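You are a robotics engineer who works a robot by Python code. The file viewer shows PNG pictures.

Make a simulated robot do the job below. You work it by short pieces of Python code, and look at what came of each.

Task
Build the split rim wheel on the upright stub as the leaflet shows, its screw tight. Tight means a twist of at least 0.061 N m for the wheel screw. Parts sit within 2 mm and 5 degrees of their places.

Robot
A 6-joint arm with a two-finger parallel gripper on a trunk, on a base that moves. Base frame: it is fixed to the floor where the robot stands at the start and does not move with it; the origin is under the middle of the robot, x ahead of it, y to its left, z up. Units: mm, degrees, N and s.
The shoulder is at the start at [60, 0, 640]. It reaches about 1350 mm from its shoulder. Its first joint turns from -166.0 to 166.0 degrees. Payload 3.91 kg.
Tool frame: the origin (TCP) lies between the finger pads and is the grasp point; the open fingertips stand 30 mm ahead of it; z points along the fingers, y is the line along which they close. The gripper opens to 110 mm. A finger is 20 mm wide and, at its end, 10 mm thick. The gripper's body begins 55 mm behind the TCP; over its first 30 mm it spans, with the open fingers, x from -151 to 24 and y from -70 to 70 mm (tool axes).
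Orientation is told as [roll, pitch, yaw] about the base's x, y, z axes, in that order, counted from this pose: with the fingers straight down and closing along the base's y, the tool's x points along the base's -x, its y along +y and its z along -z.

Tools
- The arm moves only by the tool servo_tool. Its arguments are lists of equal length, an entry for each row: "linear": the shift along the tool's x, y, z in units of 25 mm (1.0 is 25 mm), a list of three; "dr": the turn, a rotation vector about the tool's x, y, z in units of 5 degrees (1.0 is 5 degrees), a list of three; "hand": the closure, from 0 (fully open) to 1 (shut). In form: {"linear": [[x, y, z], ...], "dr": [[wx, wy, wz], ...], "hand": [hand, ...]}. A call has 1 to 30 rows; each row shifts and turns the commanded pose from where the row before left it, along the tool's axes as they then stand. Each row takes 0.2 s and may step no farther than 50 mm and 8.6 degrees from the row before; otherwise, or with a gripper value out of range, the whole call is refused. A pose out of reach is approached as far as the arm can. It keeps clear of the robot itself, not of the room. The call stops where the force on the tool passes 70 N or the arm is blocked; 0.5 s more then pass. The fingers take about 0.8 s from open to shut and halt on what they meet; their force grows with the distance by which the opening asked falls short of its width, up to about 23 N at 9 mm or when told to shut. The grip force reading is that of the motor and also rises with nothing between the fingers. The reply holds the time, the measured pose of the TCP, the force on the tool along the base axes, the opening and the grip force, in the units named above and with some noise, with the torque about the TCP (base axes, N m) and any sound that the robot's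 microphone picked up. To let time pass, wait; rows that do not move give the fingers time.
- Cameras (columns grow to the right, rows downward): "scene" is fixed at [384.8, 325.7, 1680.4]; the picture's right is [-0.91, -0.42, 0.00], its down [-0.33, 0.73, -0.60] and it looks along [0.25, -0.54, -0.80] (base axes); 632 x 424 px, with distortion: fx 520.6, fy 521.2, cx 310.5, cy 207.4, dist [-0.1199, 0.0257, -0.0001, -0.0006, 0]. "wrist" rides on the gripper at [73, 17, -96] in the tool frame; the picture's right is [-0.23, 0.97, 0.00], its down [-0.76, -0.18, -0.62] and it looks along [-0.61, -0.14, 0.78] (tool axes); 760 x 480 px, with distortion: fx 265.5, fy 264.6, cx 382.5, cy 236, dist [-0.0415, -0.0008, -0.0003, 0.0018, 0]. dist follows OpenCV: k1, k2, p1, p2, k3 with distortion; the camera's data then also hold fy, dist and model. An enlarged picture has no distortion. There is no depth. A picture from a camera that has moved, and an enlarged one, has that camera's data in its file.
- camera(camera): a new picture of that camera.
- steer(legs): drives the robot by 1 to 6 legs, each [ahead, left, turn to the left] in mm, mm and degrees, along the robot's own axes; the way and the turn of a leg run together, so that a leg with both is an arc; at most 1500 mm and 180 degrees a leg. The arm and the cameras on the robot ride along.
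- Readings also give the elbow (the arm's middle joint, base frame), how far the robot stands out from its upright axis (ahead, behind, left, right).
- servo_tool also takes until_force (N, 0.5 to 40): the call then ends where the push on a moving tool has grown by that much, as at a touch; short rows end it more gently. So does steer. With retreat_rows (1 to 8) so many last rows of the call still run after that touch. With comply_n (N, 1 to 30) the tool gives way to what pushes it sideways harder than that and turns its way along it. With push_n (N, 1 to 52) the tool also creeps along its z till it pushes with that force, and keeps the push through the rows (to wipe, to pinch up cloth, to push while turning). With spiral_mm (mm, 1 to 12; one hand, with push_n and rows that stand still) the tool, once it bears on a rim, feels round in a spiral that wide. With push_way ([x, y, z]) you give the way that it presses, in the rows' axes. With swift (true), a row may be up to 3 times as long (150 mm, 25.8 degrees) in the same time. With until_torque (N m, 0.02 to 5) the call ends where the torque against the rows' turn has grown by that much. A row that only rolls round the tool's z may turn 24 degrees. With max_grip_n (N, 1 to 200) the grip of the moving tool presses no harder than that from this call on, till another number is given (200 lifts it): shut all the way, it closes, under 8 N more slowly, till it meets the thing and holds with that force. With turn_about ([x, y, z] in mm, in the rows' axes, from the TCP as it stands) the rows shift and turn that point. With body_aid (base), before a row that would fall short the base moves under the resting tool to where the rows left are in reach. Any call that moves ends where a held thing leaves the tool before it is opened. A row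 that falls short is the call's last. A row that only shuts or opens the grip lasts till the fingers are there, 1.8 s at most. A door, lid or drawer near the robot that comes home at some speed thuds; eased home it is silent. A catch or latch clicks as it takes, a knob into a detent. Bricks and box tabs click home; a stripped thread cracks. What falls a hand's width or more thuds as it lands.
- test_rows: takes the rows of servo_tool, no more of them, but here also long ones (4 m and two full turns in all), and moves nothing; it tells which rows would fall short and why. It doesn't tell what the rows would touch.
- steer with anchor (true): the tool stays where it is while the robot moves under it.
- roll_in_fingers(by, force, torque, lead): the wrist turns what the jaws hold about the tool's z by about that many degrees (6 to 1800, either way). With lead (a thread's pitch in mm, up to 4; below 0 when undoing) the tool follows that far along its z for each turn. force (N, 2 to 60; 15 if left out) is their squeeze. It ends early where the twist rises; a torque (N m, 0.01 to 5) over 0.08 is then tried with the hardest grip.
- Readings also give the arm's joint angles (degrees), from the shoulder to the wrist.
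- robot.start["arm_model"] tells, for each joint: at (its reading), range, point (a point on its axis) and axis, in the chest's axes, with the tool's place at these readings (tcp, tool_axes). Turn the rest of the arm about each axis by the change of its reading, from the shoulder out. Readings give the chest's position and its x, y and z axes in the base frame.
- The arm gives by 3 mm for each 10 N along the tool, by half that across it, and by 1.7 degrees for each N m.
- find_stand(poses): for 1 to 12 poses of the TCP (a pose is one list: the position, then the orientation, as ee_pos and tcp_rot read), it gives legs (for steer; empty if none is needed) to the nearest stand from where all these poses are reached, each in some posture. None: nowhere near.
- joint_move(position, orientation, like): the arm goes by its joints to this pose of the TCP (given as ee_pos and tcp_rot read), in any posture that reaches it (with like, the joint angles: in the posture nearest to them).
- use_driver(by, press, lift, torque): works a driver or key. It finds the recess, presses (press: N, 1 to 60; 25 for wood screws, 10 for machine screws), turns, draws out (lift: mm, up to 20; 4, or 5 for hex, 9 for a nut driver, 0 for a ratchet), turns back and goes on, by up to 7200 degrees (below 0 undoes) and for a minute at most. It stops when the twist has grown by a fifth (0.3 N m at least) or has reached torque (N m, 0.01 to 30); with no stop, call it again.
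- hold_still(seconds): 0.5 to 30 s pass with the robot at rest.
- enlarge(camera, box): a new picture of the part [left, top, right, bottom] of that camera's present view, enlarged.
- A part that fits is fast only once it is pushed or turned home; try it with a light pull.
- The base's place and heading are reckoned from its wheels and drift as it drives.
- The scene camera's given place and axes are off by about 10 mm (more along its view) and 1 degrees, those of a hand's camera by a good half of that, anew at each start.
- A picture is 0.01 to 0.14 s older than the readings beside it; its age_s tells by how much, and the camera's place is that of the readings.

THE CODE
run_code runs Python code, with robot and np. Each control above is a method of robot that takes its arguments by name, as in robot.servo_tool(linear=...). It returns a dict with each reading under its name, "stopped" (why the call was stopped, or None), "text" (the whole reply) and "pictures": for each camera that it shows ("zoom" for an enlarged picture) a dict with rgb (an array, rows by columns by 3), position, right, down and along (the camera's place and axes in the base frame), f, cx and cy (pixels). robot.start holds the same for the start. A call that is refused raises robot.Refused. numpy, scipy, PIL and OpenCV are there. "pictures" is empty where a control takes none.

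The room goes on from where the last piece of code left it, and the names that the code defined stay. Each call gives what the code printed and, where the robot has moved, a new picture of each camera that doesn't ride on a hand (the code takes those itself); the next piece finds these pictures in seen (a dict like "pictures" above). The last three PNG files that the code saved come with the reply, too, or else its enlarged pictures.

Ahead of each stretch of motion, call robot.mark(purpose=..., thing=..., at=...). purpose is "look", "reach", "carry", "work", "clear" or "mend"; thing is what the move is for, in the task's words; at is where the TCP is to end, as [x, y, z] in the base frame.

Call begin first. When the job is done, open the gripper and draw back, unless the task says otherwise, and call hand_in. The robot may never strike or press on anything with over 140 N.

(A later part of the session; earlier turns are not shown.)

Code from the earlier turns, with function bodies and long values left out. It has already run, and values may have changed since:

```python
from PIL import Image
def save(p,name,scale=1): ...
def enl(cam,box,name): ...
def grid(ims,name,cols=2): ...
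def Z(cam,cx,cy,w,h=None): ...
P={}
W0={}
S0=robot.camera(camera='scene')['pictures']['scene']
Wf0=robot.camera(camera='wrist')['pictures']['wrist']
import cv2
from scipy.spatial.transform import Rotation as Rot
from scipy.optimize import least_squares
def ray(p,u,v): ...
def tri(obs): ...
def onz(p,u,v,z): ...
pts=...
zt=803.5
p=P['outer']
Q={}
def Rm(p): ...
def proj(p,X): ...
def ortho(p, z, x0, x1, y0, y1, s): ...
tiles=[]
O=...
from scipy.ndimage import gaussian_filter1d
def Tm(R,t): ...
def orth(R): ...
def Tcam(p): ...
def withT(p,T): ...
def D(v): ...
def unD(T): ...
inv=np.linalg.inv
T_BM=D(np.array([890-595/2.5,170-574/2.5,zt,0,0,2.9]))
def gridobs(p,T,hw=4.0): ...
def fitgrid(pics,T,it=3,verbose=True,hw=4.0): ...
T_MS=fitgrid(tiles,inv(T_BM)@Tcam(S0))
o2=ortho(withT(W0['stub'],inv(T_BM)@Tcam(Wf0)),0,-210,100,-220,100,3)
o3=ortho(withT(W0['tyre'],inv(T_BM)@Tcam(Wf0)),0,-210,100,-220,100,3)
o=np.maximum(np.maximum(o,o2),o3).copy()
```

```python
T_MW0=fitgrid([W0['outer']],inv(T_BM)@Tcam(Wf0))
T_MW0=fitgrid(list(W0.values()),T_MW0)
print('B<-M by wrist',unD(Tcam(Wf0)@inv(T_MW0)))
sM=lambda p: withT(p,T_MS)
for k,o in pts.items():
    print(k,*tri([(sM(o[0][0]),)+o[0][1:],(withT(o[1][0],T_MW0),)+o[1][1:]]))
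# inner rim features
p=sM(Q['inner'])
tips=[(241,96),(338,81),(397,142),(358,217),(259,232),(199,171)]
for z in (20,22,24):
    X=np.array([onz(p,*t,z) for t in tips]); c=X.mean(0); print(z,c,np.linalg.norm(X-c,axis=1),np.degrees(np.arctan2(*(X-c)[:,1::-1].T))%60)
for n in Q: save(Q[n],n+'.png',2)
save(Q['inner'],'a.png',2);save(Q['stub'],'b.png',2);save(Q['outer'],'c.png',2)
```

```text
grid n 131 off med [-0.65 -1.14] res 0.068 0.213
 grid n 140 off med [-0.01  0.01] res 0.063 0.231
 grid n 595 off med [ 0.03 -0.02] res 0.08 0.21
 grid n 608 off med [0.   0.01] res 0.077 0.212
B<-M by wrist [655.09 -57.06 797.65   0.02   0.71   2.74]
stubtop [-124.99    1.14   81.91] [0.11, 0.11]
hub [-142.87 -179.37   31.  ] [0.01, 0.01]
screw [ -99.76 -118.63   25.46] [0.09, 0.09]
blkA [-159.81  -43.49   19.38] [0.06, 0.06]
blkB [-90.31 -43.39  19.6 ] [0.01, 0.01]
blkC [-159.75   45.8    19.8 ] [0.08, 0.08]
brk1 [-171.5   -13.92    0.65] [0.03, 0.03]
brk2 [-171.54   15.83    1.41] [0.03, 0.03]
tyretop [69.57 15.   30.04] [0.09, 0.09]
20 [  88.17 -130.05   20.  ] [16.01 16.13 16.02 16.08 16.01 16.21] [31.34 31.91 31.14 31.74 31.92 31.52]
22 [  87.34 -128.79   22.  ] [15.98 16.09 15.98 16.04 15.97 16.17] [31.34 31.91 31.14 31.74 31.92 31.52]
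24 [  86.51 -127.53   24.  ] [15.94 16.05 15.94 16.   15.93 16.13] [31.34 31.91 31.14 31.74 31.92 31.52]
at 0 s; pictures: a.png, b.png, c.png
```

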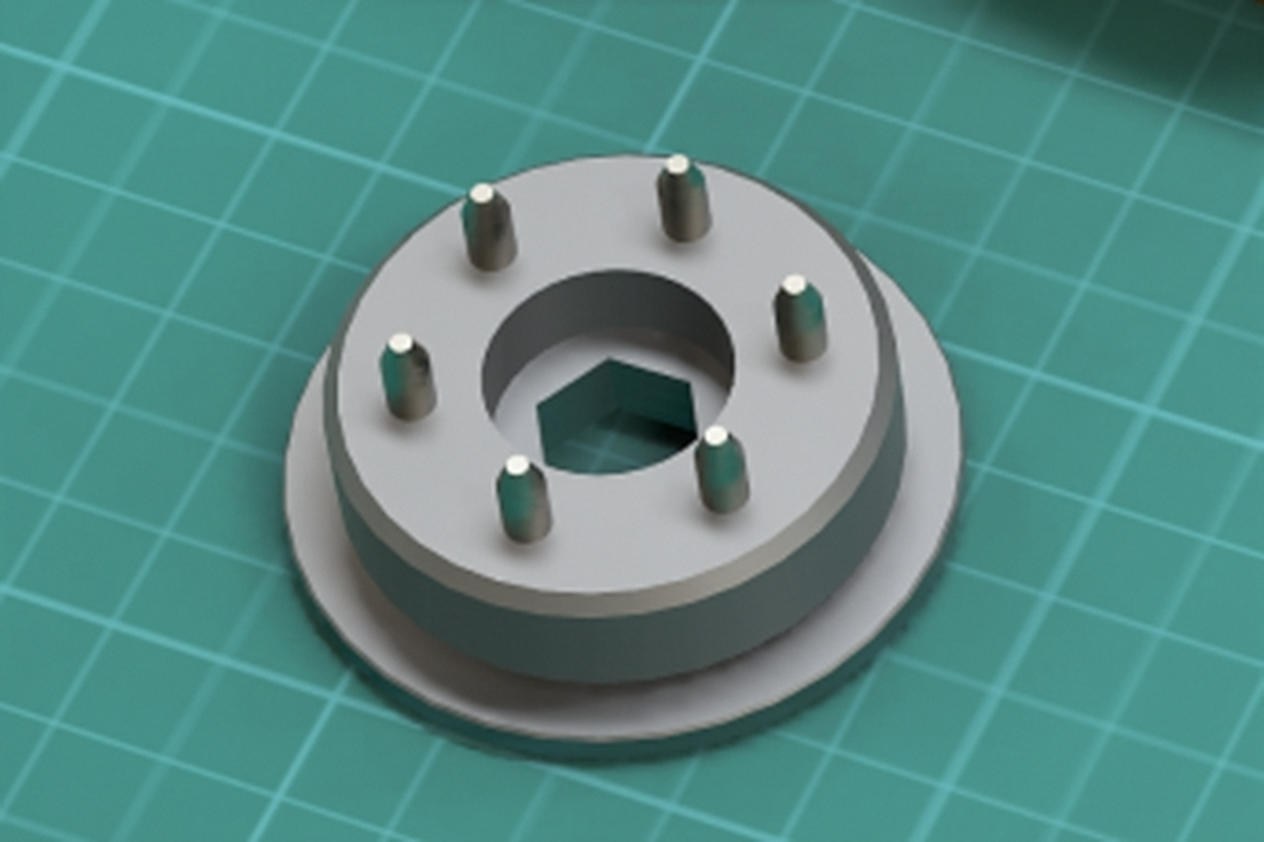

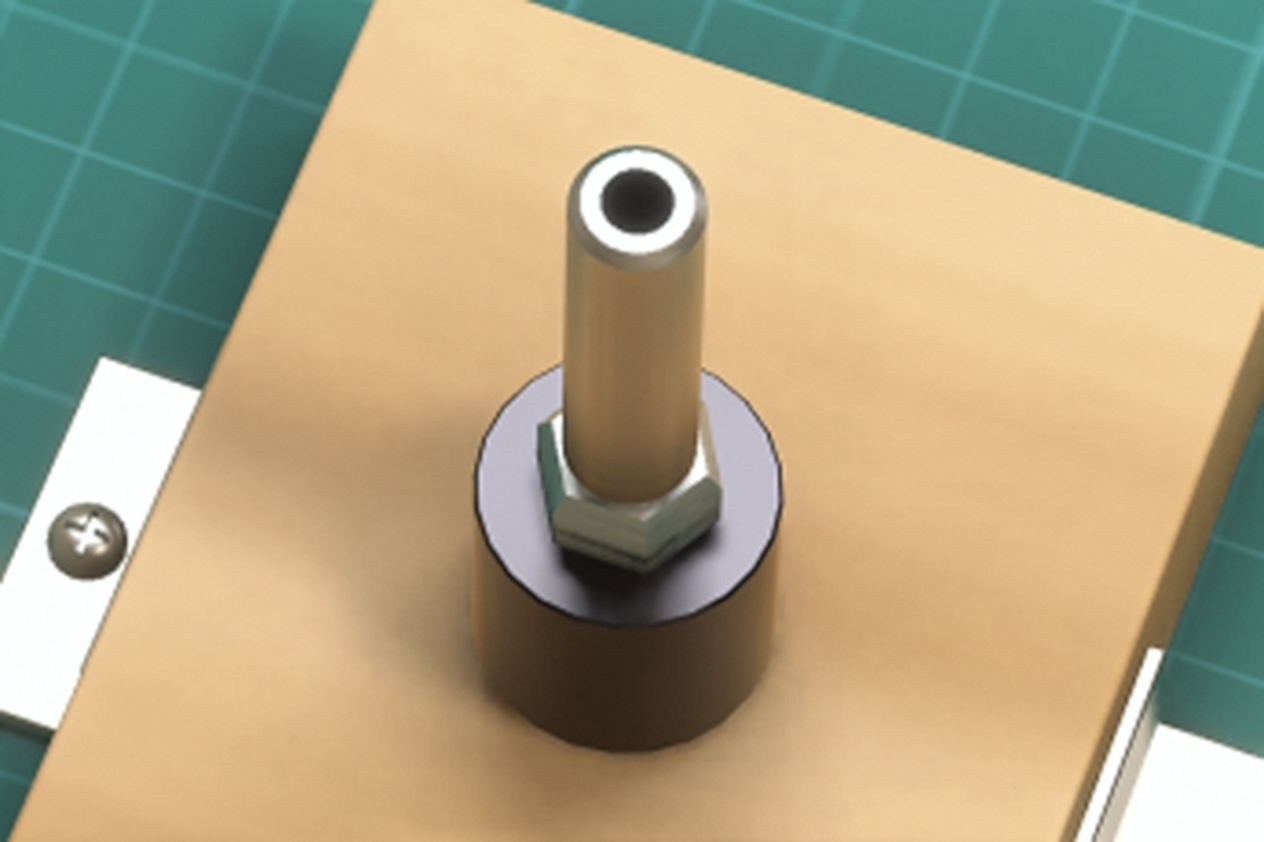

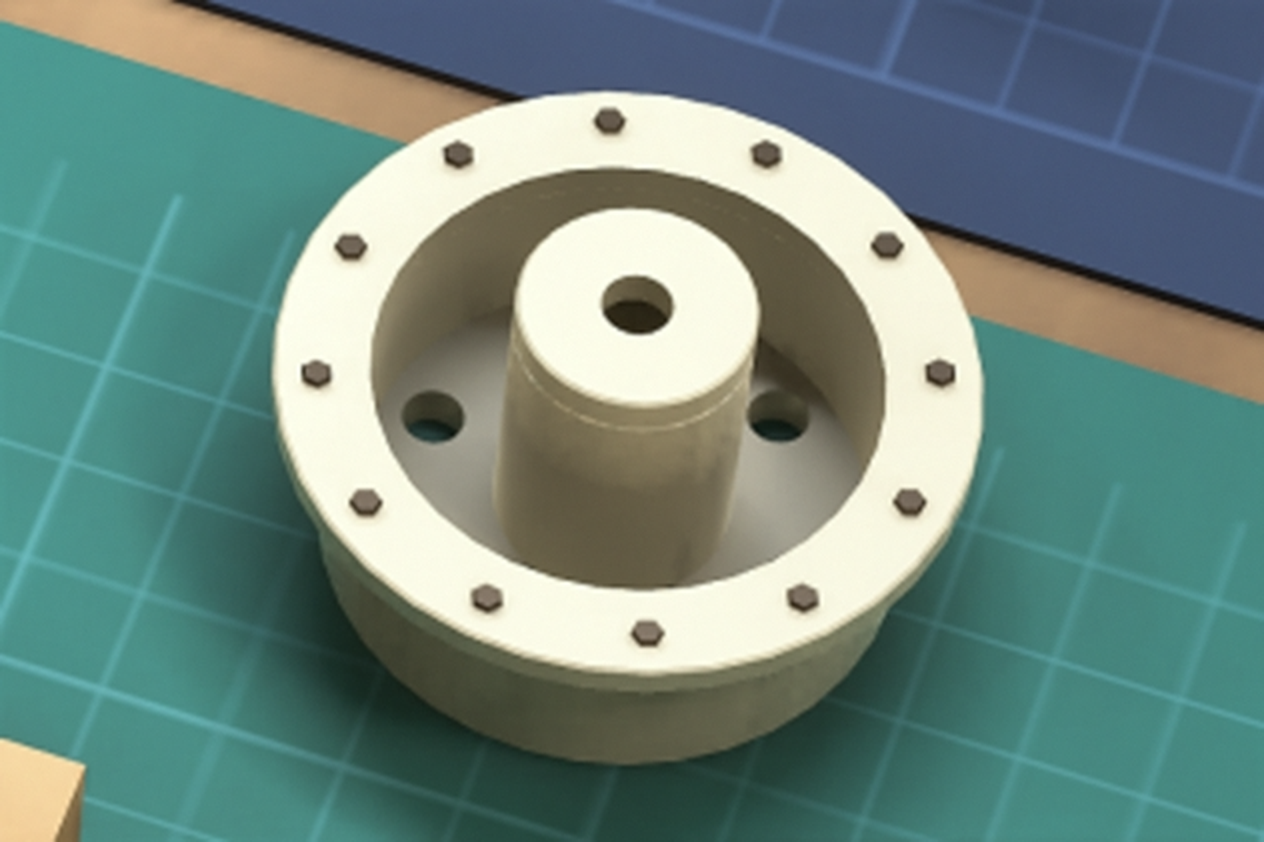

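```python
h2=lambda U,V:((U+.5)/2-.5,(V+.5)/2-.5)
def circ(X):
    X=np.asarray(X)[:,:2]; A=np.c_[2*X,np.ones(len(X))]; s=np.linalg.lstsq(A,(X**2).sum(1),rcond=None)[0]; r=np.sqrt(s[2]+s[0]**2+s[1]**2)
    return s[:2],round(r,2),np.abs(np.linalg.norm(X-s[:2],axis=1)-r).max().round(2)
def zaxis(p,uvs,c):
    f=lambda z:circ([onz(p,*q,z[0]) for q in uvs])[0]-c
    s=least_squares(f,[10.]); return s.x[0].round(2),circ([onz(p,*q,s.x[0]) for q in uvs])
def pol(X,c): 
    d=np.asarray(X)[...,:2]-c; return np.hypot(d[...,0],d[...,1]),np.degrees(np.arctan2(d[...,1],d[...,0]))
p=sM(Q['inner'])
fl=[h2(*q) for q in [(286,490),(600,741),(961,440),(861,249),(329,347)]]
for z in (1.5,2,2.5,3): print(z,circ([onz(p,*q,z) for q in fl]))
ci=circ([onz(p,*q,2.5) for q in fl])[0]
print('bottom',pol(onz(p,*h2(600,759),0),ci))
print('tips',zaxis(p,tips,ci))
print('bore top',zaxis(p,[h2(*q) for q in [(482,382),(735,362),(615,268),(598,475)]],ci))
print('top',zaxis(p,[h2(*q) for q in [(338,385),(879,355),(590,592),(620,157)]],ci))
for z in (6,7,8): print('hex',z,pol([onz(p,*h2(*q),z) for q in [(537,405),(609,358),(690,382)]],ci))
cs=np.array([-125.0,1.15]); p=sM(Q['stub'])
print('collar',zaxis(p,[h2(*q) for q in [(475,488),(783,495),(628,628),(561,364),(705,370)]],cs))
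for z in (39,40,41): print('hex',z,pol([onz(p,*h2(*q),z) for q in [(552,541),(642,574),(719,525)]],cs))
for z in (44,45,46): print('hex',z,pol([onz(p,*h2(*q),z) for q in [(537,428),(552,505),(643,536),(722,490)]],cs))
print('stub r',pol([onz(p,*h2(*q),81) for q in [(567,205),(709,210)]],cs))
co=np.array([-142.87,-179.37]); p=sM(Q['outer'])
bolts=[h2(*q) for q in [(609,120),(766,153),(887,244),(940,372),(909,501),(803,597),(647,633),(486,597),(365,501),(315,372),(350,246),(458,154)]]
zb,cc=zaxis(p,bolts,co); print('bolts',zb,cc,pol([onz(p,*q,zb) for q in bolts],co)[1]%30)
print('flange',zaxis(p,[h2(*q) for q in [(272,372),(985,395),(615,91),(640,674)]],co))
for z in (2,3,4): print('holes',z,pol([onz(p,*h2(*q),z) for q in [(433,416),(778,416)]],co))
print('bottom',pol(onz(p,*h2(620,766),0),co)); print('hub',pol([onz(p,*h2(*q),30.7) for q in [(514,303),(761,312)]],co), 'hole',pol([onz(p,*h2(*q),31) for q in [(601,304),(674,305)]],co))
```

```text
1.5 (array([  87.31, -128.95]), np.float64(27.86), np.float64(0.26))
2 (array([  87.11, -128.64]), np.float64(27.84), np.float64(0.26))
2.5 (array([  86.91, -128.34]), np.float64(27.83), np.float64(0.26))
3 (array([  86.71, -128.03]), np.float64(27.81), np.float64(0.26))
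bottom (np.float64(28.022344344823704), np.float64(110.69083320475588))
tips (np.float64(22.84), (array([  87.03, -128.26]), np.float64(16.02), np.float64(0.1)))
bore top (np.float64(14.84), (array([  86.97, -128.3 ]), np.float64(10.34), np.float64(0.07)))
top (np.float64(14.73), (array([  86.97, -128.3 ]), np.float64(21.92), np.float64(0.04)))
hex 6 (array([7.68, 7.9 , 7.51]), array([  -1.91,  -57.89, -114.12]))
hex 7 (array([7.27, 7.15, 7.13]), array([   2.86,  -58.  , -119.12]))
hex 8 (array([6.92, 6.4 , 6.81]), array([   8.16,  -58.14, -124.65]))
collar (np.float64(39.57), (array([-125.02,    1.14]), np.float64(10.9), np.float64(0.02)))
hex 39 (array([6.68, 6.46, 6.87]), array([ 56.06, 118.73, 179.06]))
hex 40 (array([6.99, 6.96, 7.05]), array([ 59.41, 117.99, 175.12]))
hex 41 (array([7.33, 7.46, 7.26]), array([ 62.46, 117.35, 171.4 ]))
hex 44 (array([6.96, 6.57, 6.05, 6.91]), array([   0.41,   54.01,  119.28, -179.23]))
hex 45 (array([6.81, 6.87, 6.55, 7.08]), array([  4.55,  57.53, 118.45, 176.78]))
hex 46 (array([6.69, 7.2 , 7.05, 7.28]), array([  8.85,  60.74, 117.74, 173.  ]))
stub r (array([4.79, 4.91]), array([  19.17, -161.58]))
bolts 21.46 (array([-142.77, -179.35]), np.float64(24.6), np.float64(0.06)) [21.35 21.29 21.37 21.09 20.93 20.95 20.82 20.74 20.71 20.77 21.18 21.22]
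flange (np.float64(20.76), (array([-142.83, -179.36]), np.float64(28.03), np.float64(0.03)))
holes 2 (array([16.61, 16.77]), array([ -13.04, -125.46]))
holes 3 (array([16.32, 16.29]), array([ -10.84, -127.23]))
holes 4 (array([16.05, 15.82]), array([  -8.56, -129.1 ]))
bottom (np.float64(22.971043838508574), np.float64(109.81588030133071))
hub (array([9.69, 9.6 ]), array([  19.59, -162.87])) hole (array([2.92, 2.78]), array([  22.51, -162.71]))
at 0 s; pictures: none, as the robot has not moved
```

```python
p=sM(S0)
b=onz(p,216,176,0); o,d=ray(p,127,66.5); print(b,o+d*(b[1]-o[1])/d[1])
b=onz(p,283,203,0); o,d=ray(p,282.5,192.5); print(b,o+d*(b[1]-o[1])/d[1])
g=Z('scene',515,55,150); save(g,'a.png',2)
F0=[Z('wrist',265,245,130),Z('wrist',520,195,130)]
grid([f['rgb'] for f in F0],'b.png')
print(unD(T_MW0))
```

```text
[ 219.16 -212.2     0.  ] [ 368.14 -212.2   260.59]
[  50.45 -195.73    0.  ] [  49.39 -195.73   35.67]
[-380.06 -427.63  396.21  116.25   87.71   31.45]
at 0 s; pictures: a.png, b.png
```

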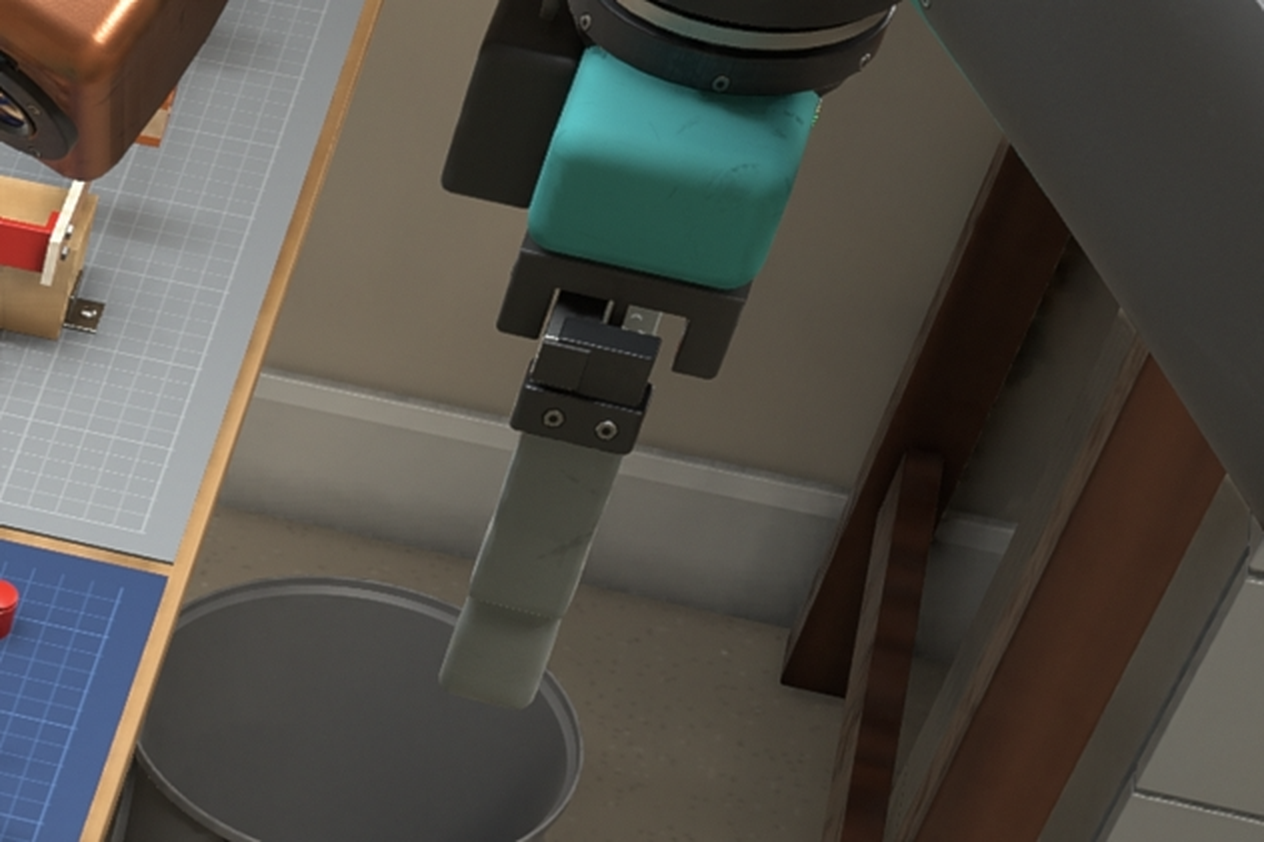

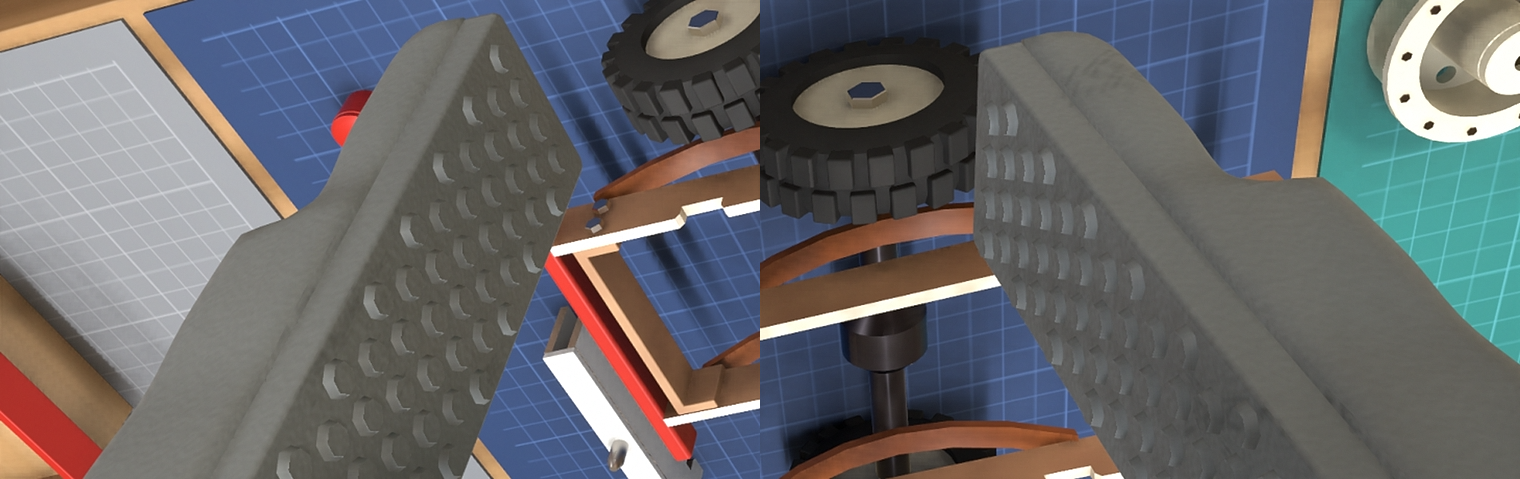

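```python
R0=np.diag([-1.,1,-1])
def Rtool(rpy): return Rot.from_euler('xyz',rpy,degrees=True).as_matrix()@R0
def Ttool(r): return Tm(Rtool(r['tcp_rot']),r['ee_pos'])
T_TC_nom=inv(Ttool(robot.start))@Tcam(Wf0); print(T_TC_nom)
fo=[(F0[0],499,14,(10,-55,30)),(F0[0],583,163,(-10,-55,30)),(F0[1],219,52,(10,55,30)),(F0[1],213,243,(-10,55,30))]
for p,u,v,X in fo: print(onz(withT(p,T_TC_nom),u,v,30))
def res(v):
    T=T_TC_nom@D(v); r=[]
    for p,u,vv,X in fo: r+=list((onz(withT(p,T),u,vv,30)-X)[:2]/.3)
    B=Ttool(robot.start)@T@inv(T_MW0); r+=list(unD(B)[3:5]/.1)
    return np.r_[r,v[:3]/6,v[3:]/.6]
s=least_squares(res,np.zeros(6)); print(s.x,s.fun)
T_TC=T_TC_nom@D(s.x); print(T_TC[:3,3])
T_BM=Ttool(robot.start)@T_TC@inv(T_MW0); print(unD(T_BM))
print('scene cam in B',(T_BM@T_MS)[:3,3])
gs=withT(g,inv(Ttool(robot.start))@T_BM@T_MS)
im=np.asarray(Image.fromarray(g['rgb']).resize((1264,842),Image.LANCZOS)).copy()
for X in [(10,-55,30),(-10,-55,30),(10,55,30),(-10,55,30),(10,65,30),(-10,65,30),(24,70,-55),(-24,70,-55)]:
    u=proj(gs,X)*2+.5; cv2.circle(im,(int(u[0]),int(u[1])),3,(255,0,0),-1)
Image.fromarray(im).save('a.png')
ss=withT(S0,inv(Ttool(robot.start))@T_BM@T_MS)
for uv in [(428,5),(448,21)]:
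    o,d=ray(ss,*uv); print([o+d*(y-o[1])/d[1] for y in(-20,0,20)])
```

```text
[[ -0.23  -0.76  -0.61  71.4 ]
 [  0.97  -0.18  -0.14  17.8 ]
 [  0.    -0.62   0.78 -96.8 ]
 [  0.     0.     0.     1.  ]]
[  6.86 -54.1   30.  ]
[-12.38 -53.82  30.  ]
[ 7.17 59.81 30.  ]
[-12.56  59.78  30.  ]
[-3.65 -3.91  3.13 -0.69  0.09  0.13] [-2.02 -0.51  2.07 -0.08 -1.28  0.25  1.22  0.37 -0.03 -0.   -0.61 -0.65
  0.52 -1.15  0.15  0.21]
[ 73.3   14.5  -91.91]
[658.44 -60.7  797.09  -0.    -0.     2.69]
scene cam in B [ 378.16  330.87 1663.96]
[array([-168.56,  -20.  ,  -42.12]), array([-164.83,    0.  ,  -54.07]), array([-161.09,   20.  ,  -66.01])]
[array([-126.65,  -20.  ,  -19.65]), array([-123.88,    0.  ,  -32.11]), array([-121.11,   20.  ,  -44.58])]
at 0 s; pictures: a.png
```

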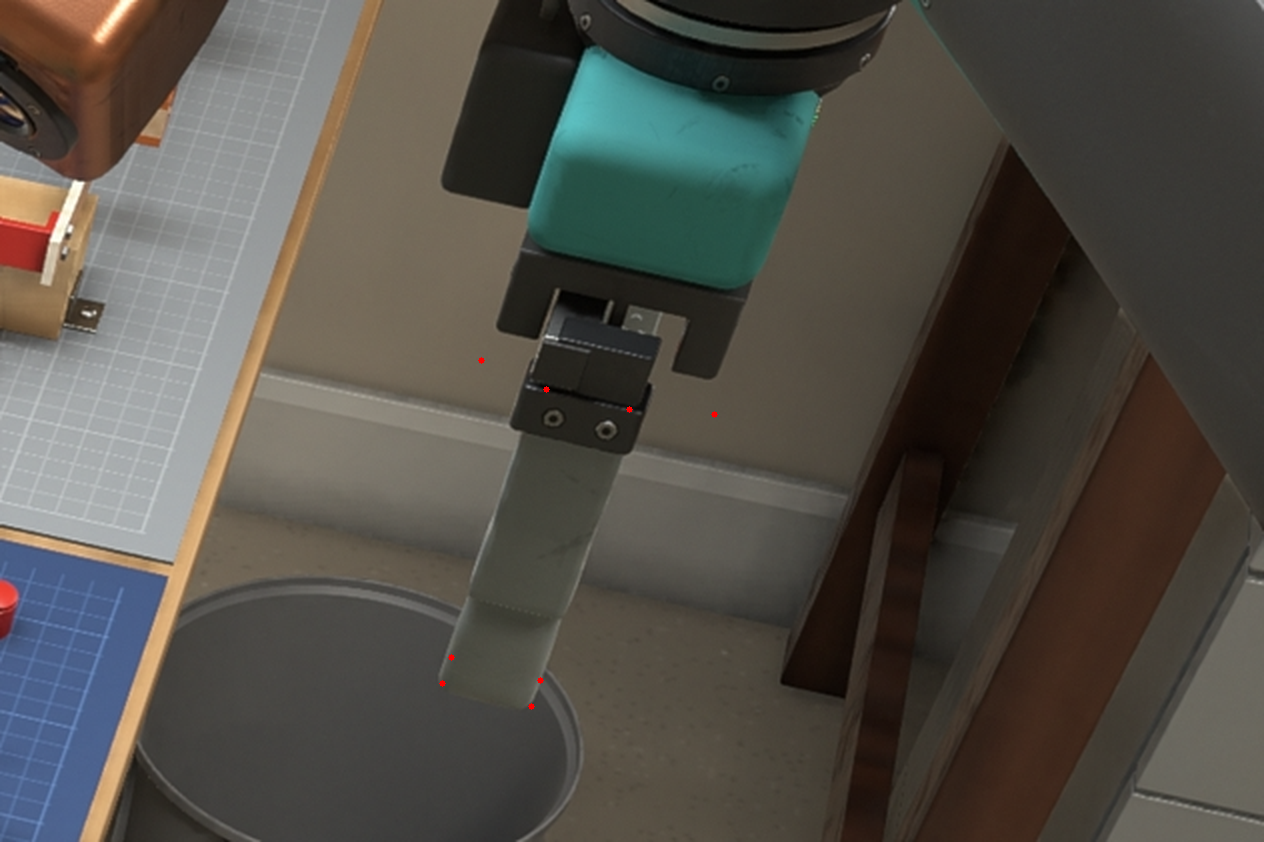

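```python
from scipy.spatial.transform import Slerp
last=robot.start; hand=0.0; log=[]
def B(x,y,z): return (T_BM@np.array([x,y,z,1.]))[:3]
def brief(r): print('t',r['t'],'pos',r['ee_pos'],'rot',r['tcp_rot'],'F',r['contact_force'],'T',r['torque'],'w',r['grip_width'],'g',r['grasp_force'],'STOP:',r['stopped'])
def polyline(pts,rad):
    pts=[np.array(p,float) for p in pts]; out=[pts[0]]
    if np.isscalar(rad): rad=[rad]*(len(pts)-2)
    for k in range(1,len(pts)-1):
        a,b,c=pts[k-1],pts[k],pts[k+1]; la,lc=np.linalg.norm(a-b),np.linalg.norm(c-b)
        r=rad[k-1]; r1,r2=(r,r) if np.isscalar(r) else r
        r1=min(r1,la*(1 if k==1 else .5)); r2=min(r2,lc*(1 if k==len(pts)-2 else .5))
        s=b+(a-b)/la*r1; e=b+(c-b)/lc*r2
        out+=[(1-t)**2*s+2*t*(1-t)*b+t*t*e for t in np.linspace(0,1,20)]
    out.append(pts[-1]); return np.array(out)
def plan(way,rpy=None,width=None,rad=40,vmax=42,n=None,hspan=(0,.8),rspan=(0,.9),T0=None):
    T0=Ttool(last) if T0 is None else T0
    C=polyline([T0[:3,3]]+list(way),rad); s=np.r_[0,np.cumsum(np.linalg.norm(np.diff(C,axis=0),axis=1))]
    R1=T0[:3,:3] if rpy is None else Rtool(rpy)
    ang=np.degrees(Rot.from_matrix(T0[:3,:3].T@R1).magnitude())
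    if n is None: n=int(max(2,np.ceil(s[-1]*1.35/vmax),np.ceil(ang*1.55/8/(rspan[1]-rspan[0]))))
    t=(np.arange(n)+.5)/n; v=np.minimum(1,np.minimum(t,1-t)/.25); f=np.cumsum(v)/v.sum()
    sl=Slerp([0,1],Rot.from_matrix([T0[:3,:3],R1])); h1=hand if width is None else 1-width/110
    sm=lambda x:(lambda y:y*y*(3-2*y))(np.clip(x,0,1))
    lin=[];dr=[];hs=[];Tp=T0
    for k in range(n):
        tt=(k+1)/n
        Tn=Tm(sl(sm((tt-rspan[0])/(rspan[1]-rspan[0]))).as_matrix(),[np.interp(f[k]*s[-1],s,C[:,i]) for i in range(3)])
        d=unD(inv(Tp)@Tn); lin.append((d[:3]/25).tolist()); dr.append((d[3:]/5).tolist())
        hs.append(float(hand+(h1-hand)*np.clip((tt-hspan[0])/(hspan[1]-hspan[0]),0,1))); Tp=Tn
    return dict(linear=lin,dr=dr,hand=hs)
def run(rows,full=False,**kw):
    global last,hand
    r=robot.servo_tool(**rows,**kw); last=r; hand=rows['hand'][-1]; log.append(r['text'])
    print(r['text']) if full else brief(r)
    return r
def still(n,h=None): return dict(linear=[[0,0,0]]*n,dr=[[0,0,0]]*n,hand=[hand if h is None else h]*n)
def cat(*rs): return {k:sum((r[k] for r in rs),[]) for k in('linear','dr','hand')}
views=[]
def look(boxes=((250,110,250),(500,110,250),(380,235,200)),verbose=True):
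    r=robot.camera(camera='wrist'); w=r['pictures']['wrist']
    zs=[Z('wrist',*b) for b in boxes]
    Tt=Ttool(r if 'ee_pos' in r else last)
    T=fitgrid(zs,inv(T_BM)@Tt@T_TC,verbose=verbose)
    views.append((Tt,T,Tcam(w))); print('B<-M here',unD(Tt@T_TC@inv(T)),'tool in M',unD(T@inv(T_TC)@Tm(R0,[0,0,0])),'by readings',unD(inv(T_BM)@Tt@Tm(R0,[0,0,0])))
    return w,zs,T
pre=B(*ci,78)
rows=plan([[pre[0],pre[1],1010],pre],rpy=[0,0,4],width=68,rad=[(150,90)])
print(len(rows['hand']),robot.test_rows(**rows)['text'])
robot.mark(purpose='reach',thing='inner rim half',at=B(*ci,34).tolist())
r=run(rows,full=True); print(r['pictures'].keys())
w,zs,T=look(); save(w,'a.png'); save(zs[2],'b.png')
```

```text
20 every row is in reach
t: 5.2
ee_pos: [750.6, -182.9, 877.3]
tcp_rot: [0.0, 0.2, 3.8]
contact_force: [0.8, 0.6, -0.3]
torque: [-0.02, -0.02, -0.01]
grip_width: 67.7
grasp_force: 0.1
joint angles: [14.8, 12.8, 0.0, 94.9, 0.0, 72.3, -18.6]
elbow: [232.4, -43.2, 1207.3]
joints allow a turn about the tool's z of: [190.0, -150.0]
robot x, y, heading: [0.4, 2.3, -0.1]
stands out: [902.0, 305.0, 305.0, 305.0]
chest position: [61.2, -0.7, 638.6]
chest axes: [[1.0, 0.0, -0.0039], [0.0, 1.0, 0.0008], [0.0039, -0.0008, 1.0]]
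dict_keys([])
 grid n 221 off med [ 1.34 -0.69] res 0.075 0.211
 grid n 223 off med [0.01 0.01] res 0.07 0.212
B<-M here [658.65 -61.36 799.21   0.01  -0.03   2.72] tool in M [  86.13 -125.75   78.06   -0.01    0.23    1.08] by readings [  86.32 -126.4    80.2     0.      0.2     1.11]
at 5 s; pictures: scene, a.png, b.png
```

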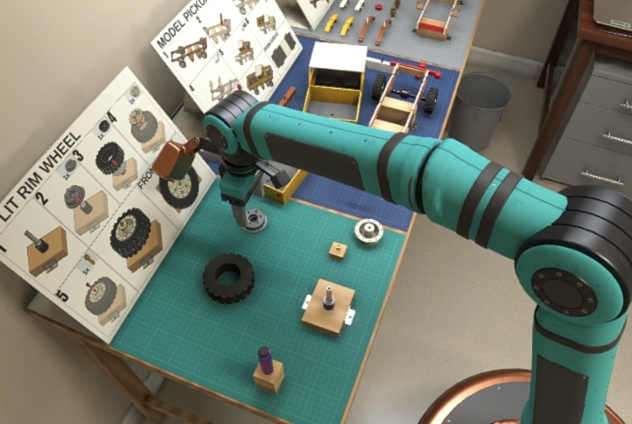

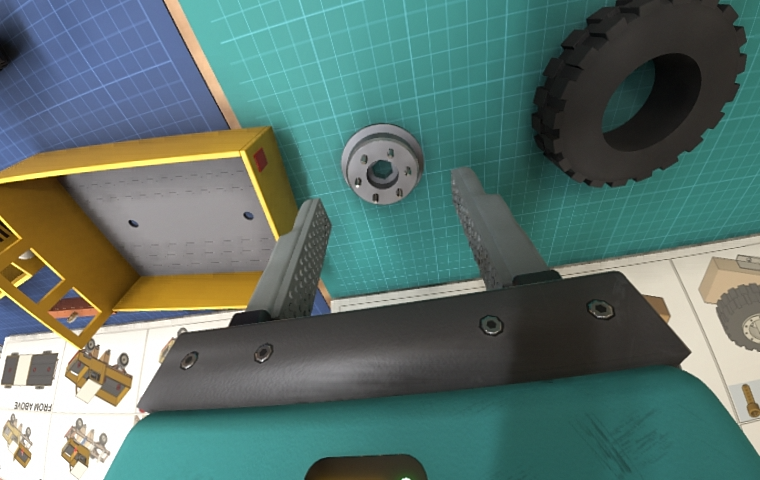

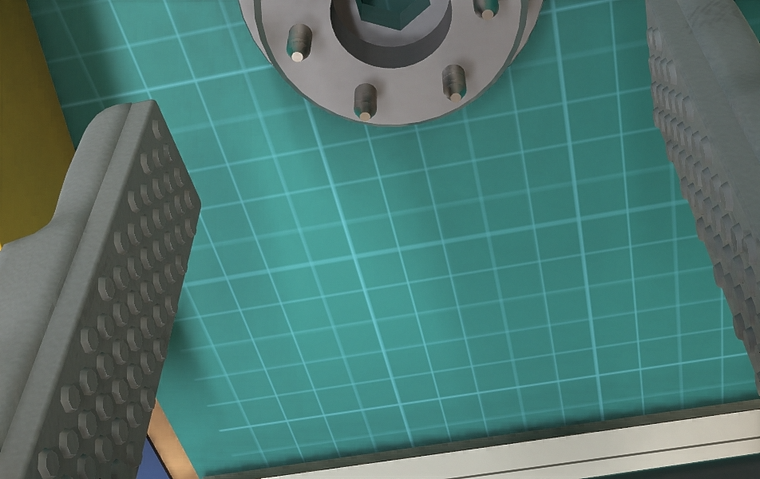

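```python
r=robot.camera(camera='wrist'); print(r['text'])
def overlay(p,T,pts,scale=2,col=(255,0,0),im=None):
    if im is None: im=np.asarray(Image.fromarray(p['rgb']).resize((p['rgb'].shape[1]*scale,p['rgb'].shape[0]*scale),Image.LANCZOS)).copy()
    for u in (proj(withT(p,T),np.array(pts,float))+.5)*scale-.5:
        if np.all(np.abs(u)<5000): cv2.circle(im,(int(round(u[0]*16)),int(round(u[1]*16))),24,col,-1,cv2.LINE_AA,4)
    return im
def ring(c,r,z,n=24,a0=0): 
    a=np.radians(a0+np.arange(n)*360/n); return np.c_[c[0]+r*np.cos(a),c[1]+r*np.sin(a),np.full(n,z)]
def xf(T,X): return np.asarray(X,float)@T[:3,:3].T+T[:3,3]
def fing(w): return np.array([(x,s*(w/2+t),30) for x in(10,-10) for s in(1,-1) for t in(0,10)],float)
T_MT=T@inv(T_TC)
g=Z('scene',247,215,70); wz=Z('wrist',385,180,200)
pp=np.r_[xf(T_MT,fing(67.8)),ring(ci,28,2.5),ring(ci,16,22.8,6,31.6),ring(ci,7.17,7,6,1.7)]
Image.fromarray(overlay(g,T_MS,pp)).save('a.png'); Image.fromarray(overlay(wz,T,pp)).save('b.png')
```

```text
taken
at 5 s; pictures: a.png, b.png
```

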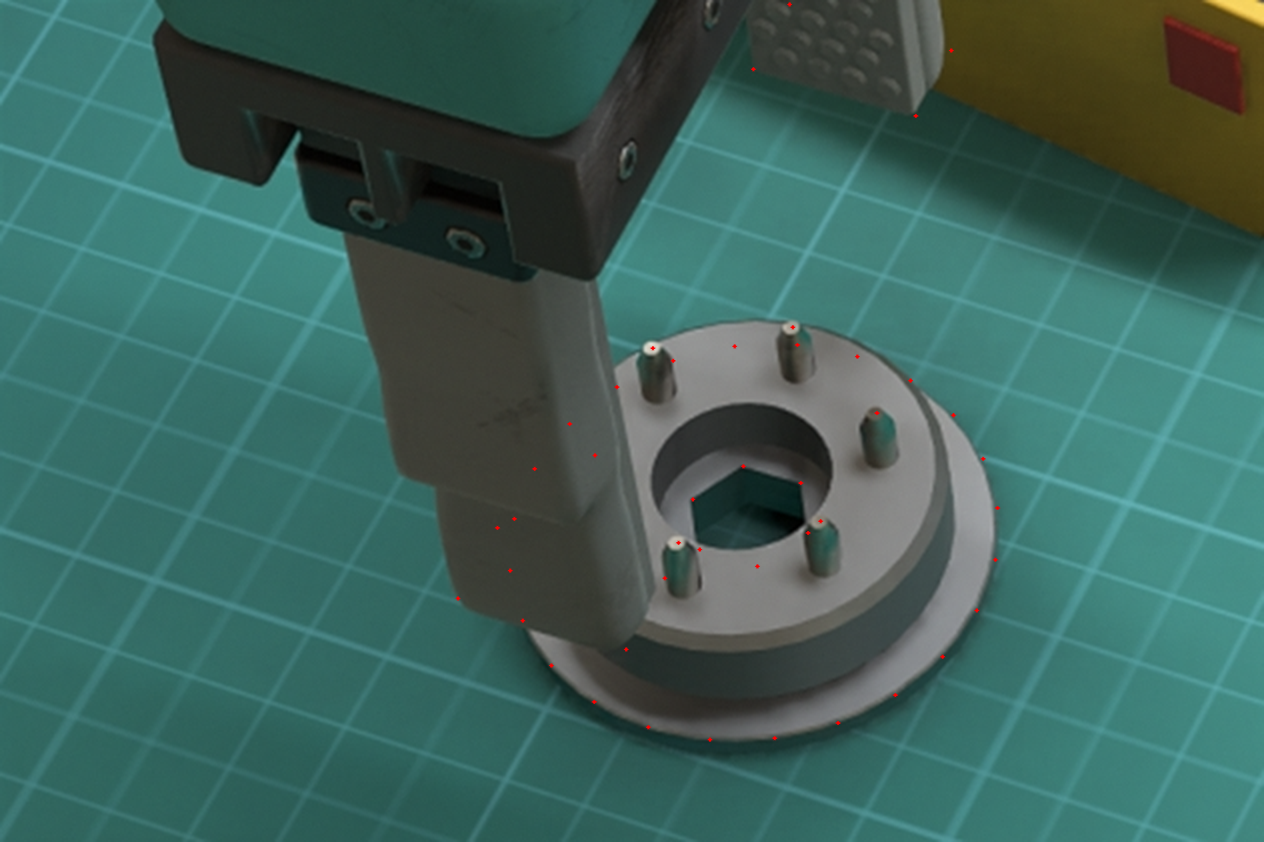

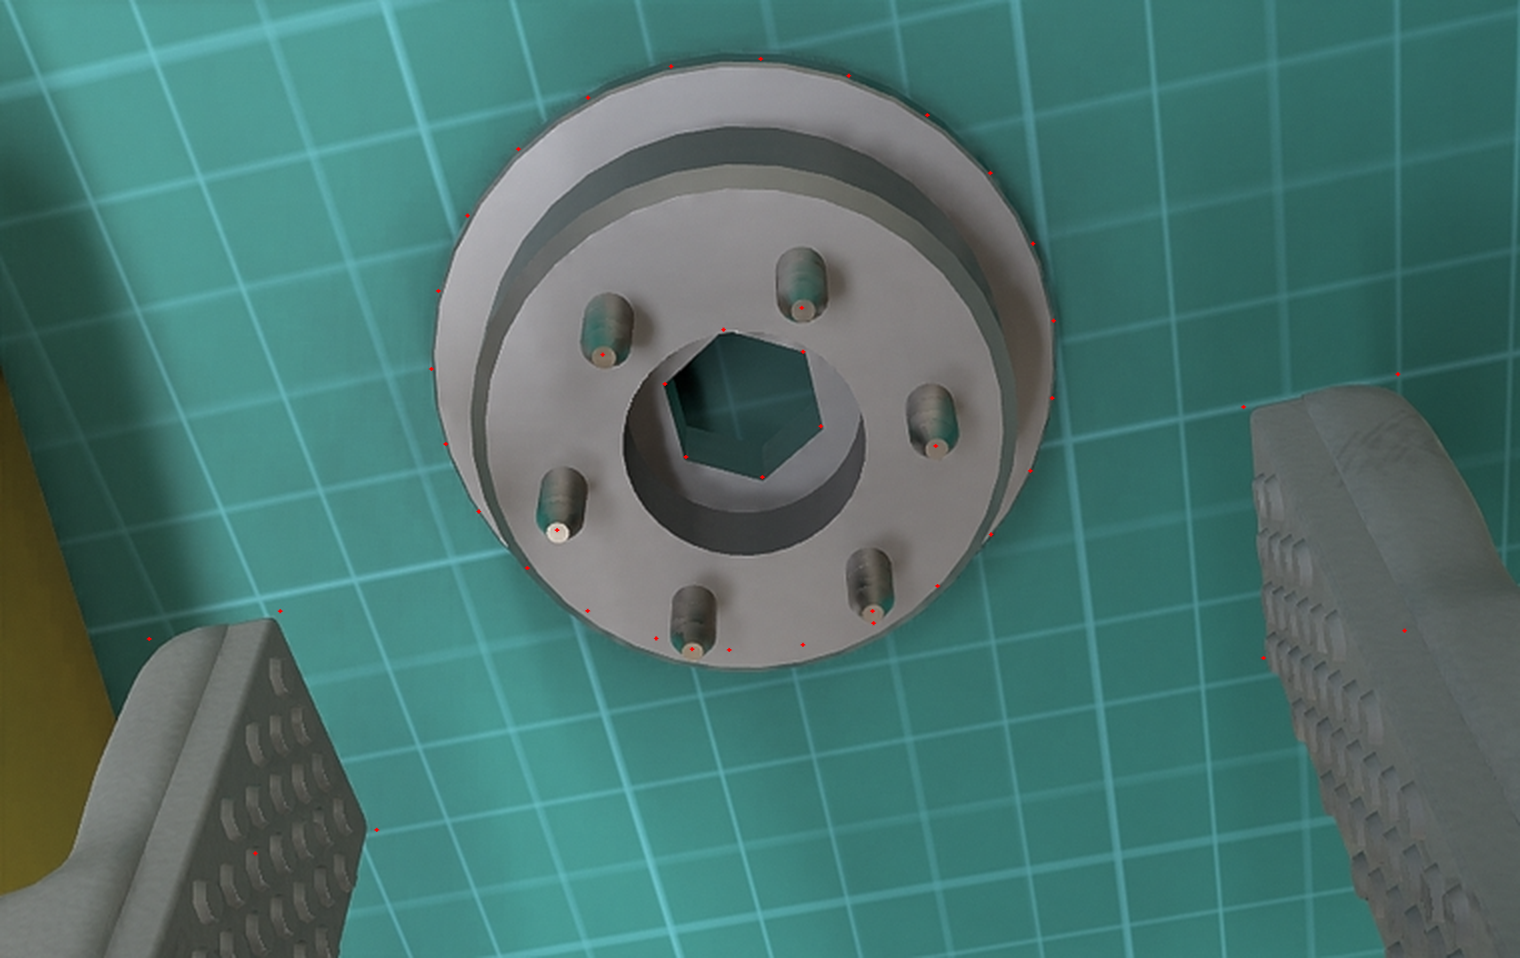

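```python
def planM(way,yaw=None,**kw):
    return plan(way,rpy=None if yaw is None else ([0,0,yaw] if np.isscalar(yaw) else yaw),T0=T_MT,**kw)
def see(**kw):
    global T_MT,T_MC,T_BM,w,zs
    w,zs,T_MC=look(verbose=False,**kw); T_MT=T_MC@inv(T_TC)
    v=unD(T_BM); v[:3]+=np.array(last['ee_pos'])-(T_BM@T_MT)[:3,3]; T_BM=D(v)
T_BM=D(np.array([658.65,-61.36,799.21,0,0,2.71]))
r=run(planM([[*ci,33.8]],yaw=1.2,width=62,n=7))
see()
if np.abs(T_MT[:2,3]-ci).max()<1.2 and 32.6<T_MT[2,3]<35.5:
    r=run(still(1,1.0),full=True); see()
wz=Z('wrist',385,225,200); save(wz,'a.png',2)
```

```text
t 6.9 pos [752.1, -187.0, 832.4] rot [0.0, 0.0, 4.2] F [0.5, 0.0, 0.8] T [0.03, 0.0, 0.02] w 61.9 g 0.0 STOP: None
B<-M here [660.39 -62.3  797.88   0.03   0.16   2.7 ] tool in M [  85.64 -128.87   34.84   -0.03   -0.16    1.5 ] by readings [  87.41 -129.92   33.19    0.      0.      1.49]
at 7 s; pictures: scene, a.png
```

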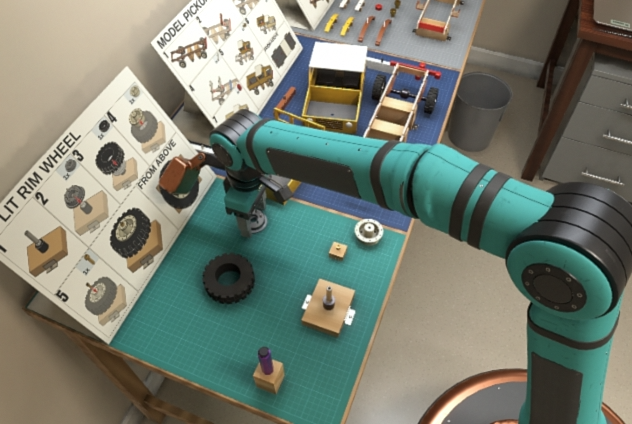

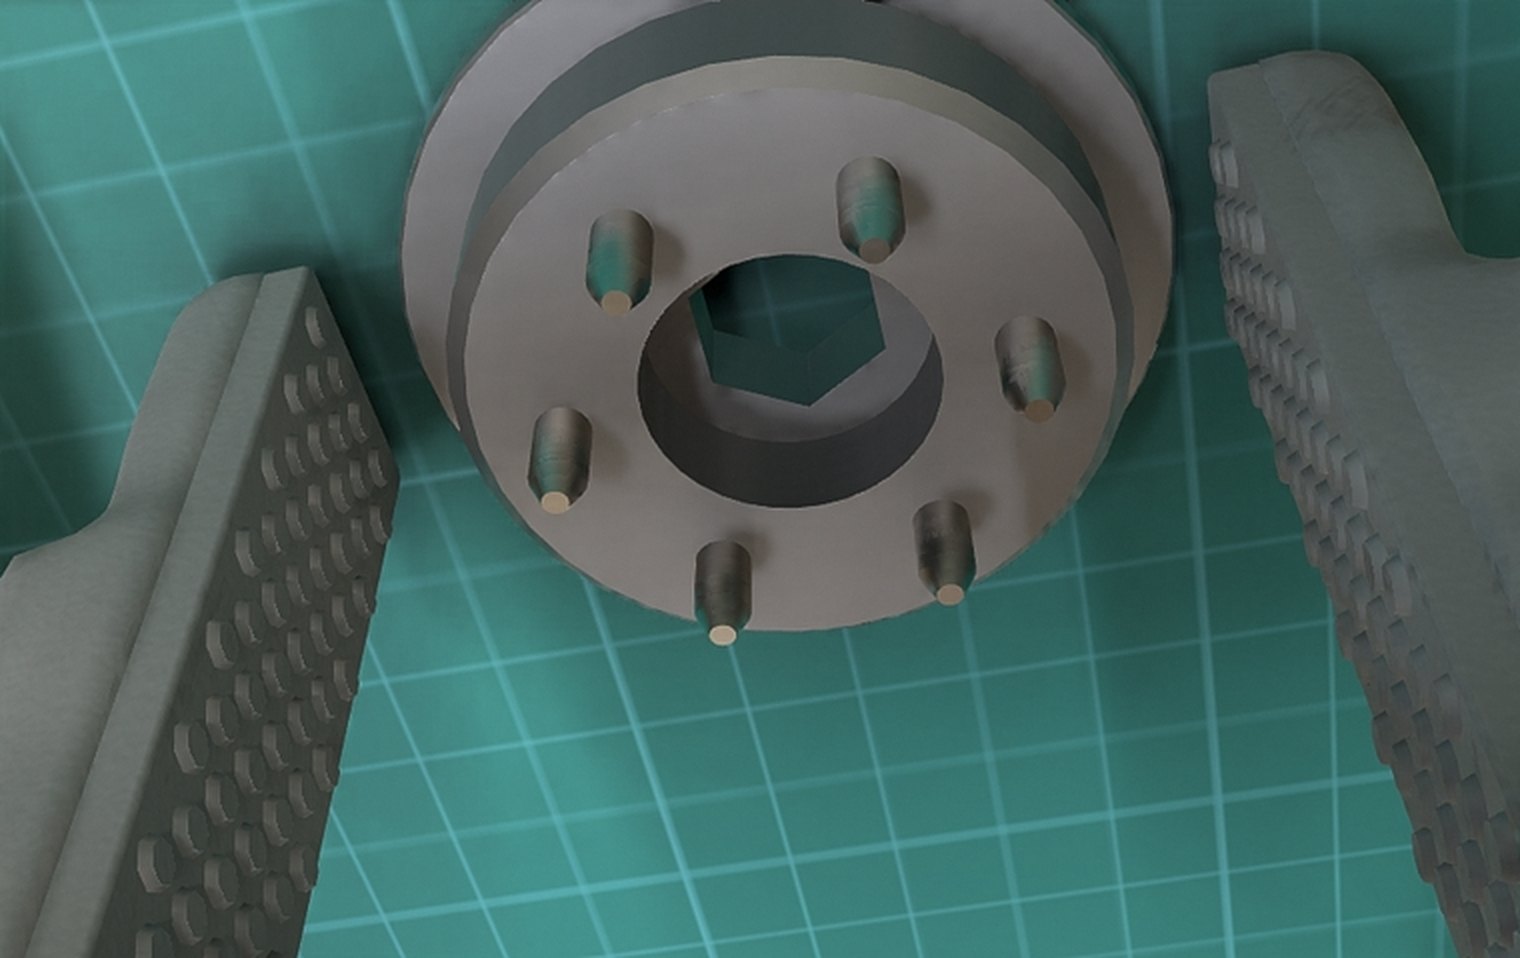

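```python
r=run(still(1,1.0),full=True); see()
wz=Z('wrist',385,210,200); Image.fromarray(overlay(wz,T_MC,np.r_[ring(ci,28,2.5),ring(ci,16,22.8,6,31.6),ring(ci,7.17,7,6,1.7)])).save('a.png')
```

```text
t: 7.8
ee_pos: [751.1, -186.4, 833.5]
tcp_rot: [0.0, 0.0, 4.2]
contact_force: [0.1, -0.1, 1.3]
mean force: [0.08, 0.57, 0.87]
torque: [-0.03, -0.03, 0.0]
grip_width: 45.9
grasp_force: 22.7
joint angles: [15.1, 13.8, 0.0, 98.2, 0.1, 67.6, -19.4]
elbow: [240.8, -47.9, 1203.5]
joints allow a turn about the tool's z of: [190.0, -150.0]
robot x, y, heading: [0.4, 2.3, -0.1]
stands out: [901.0, 305.0, 305.0, 305.0]
chest position: [61.3, -0.7, 638.6]
chest axes: [[1.0, 0.0, -0.004], [0.0, 1.0, 0.0008], [0.004, -0.0008, 1.0]]
B<-M here [659.38 -61.68 798.56   0.03   0.17   2.68] tool in M [  85.68 -128.86   35.26   -0.03   -0.17    1.52] by readings [  84.67 -128.22   35.94    0.      0.      1.49]
at 8 s; pictures: scene, a.png
```

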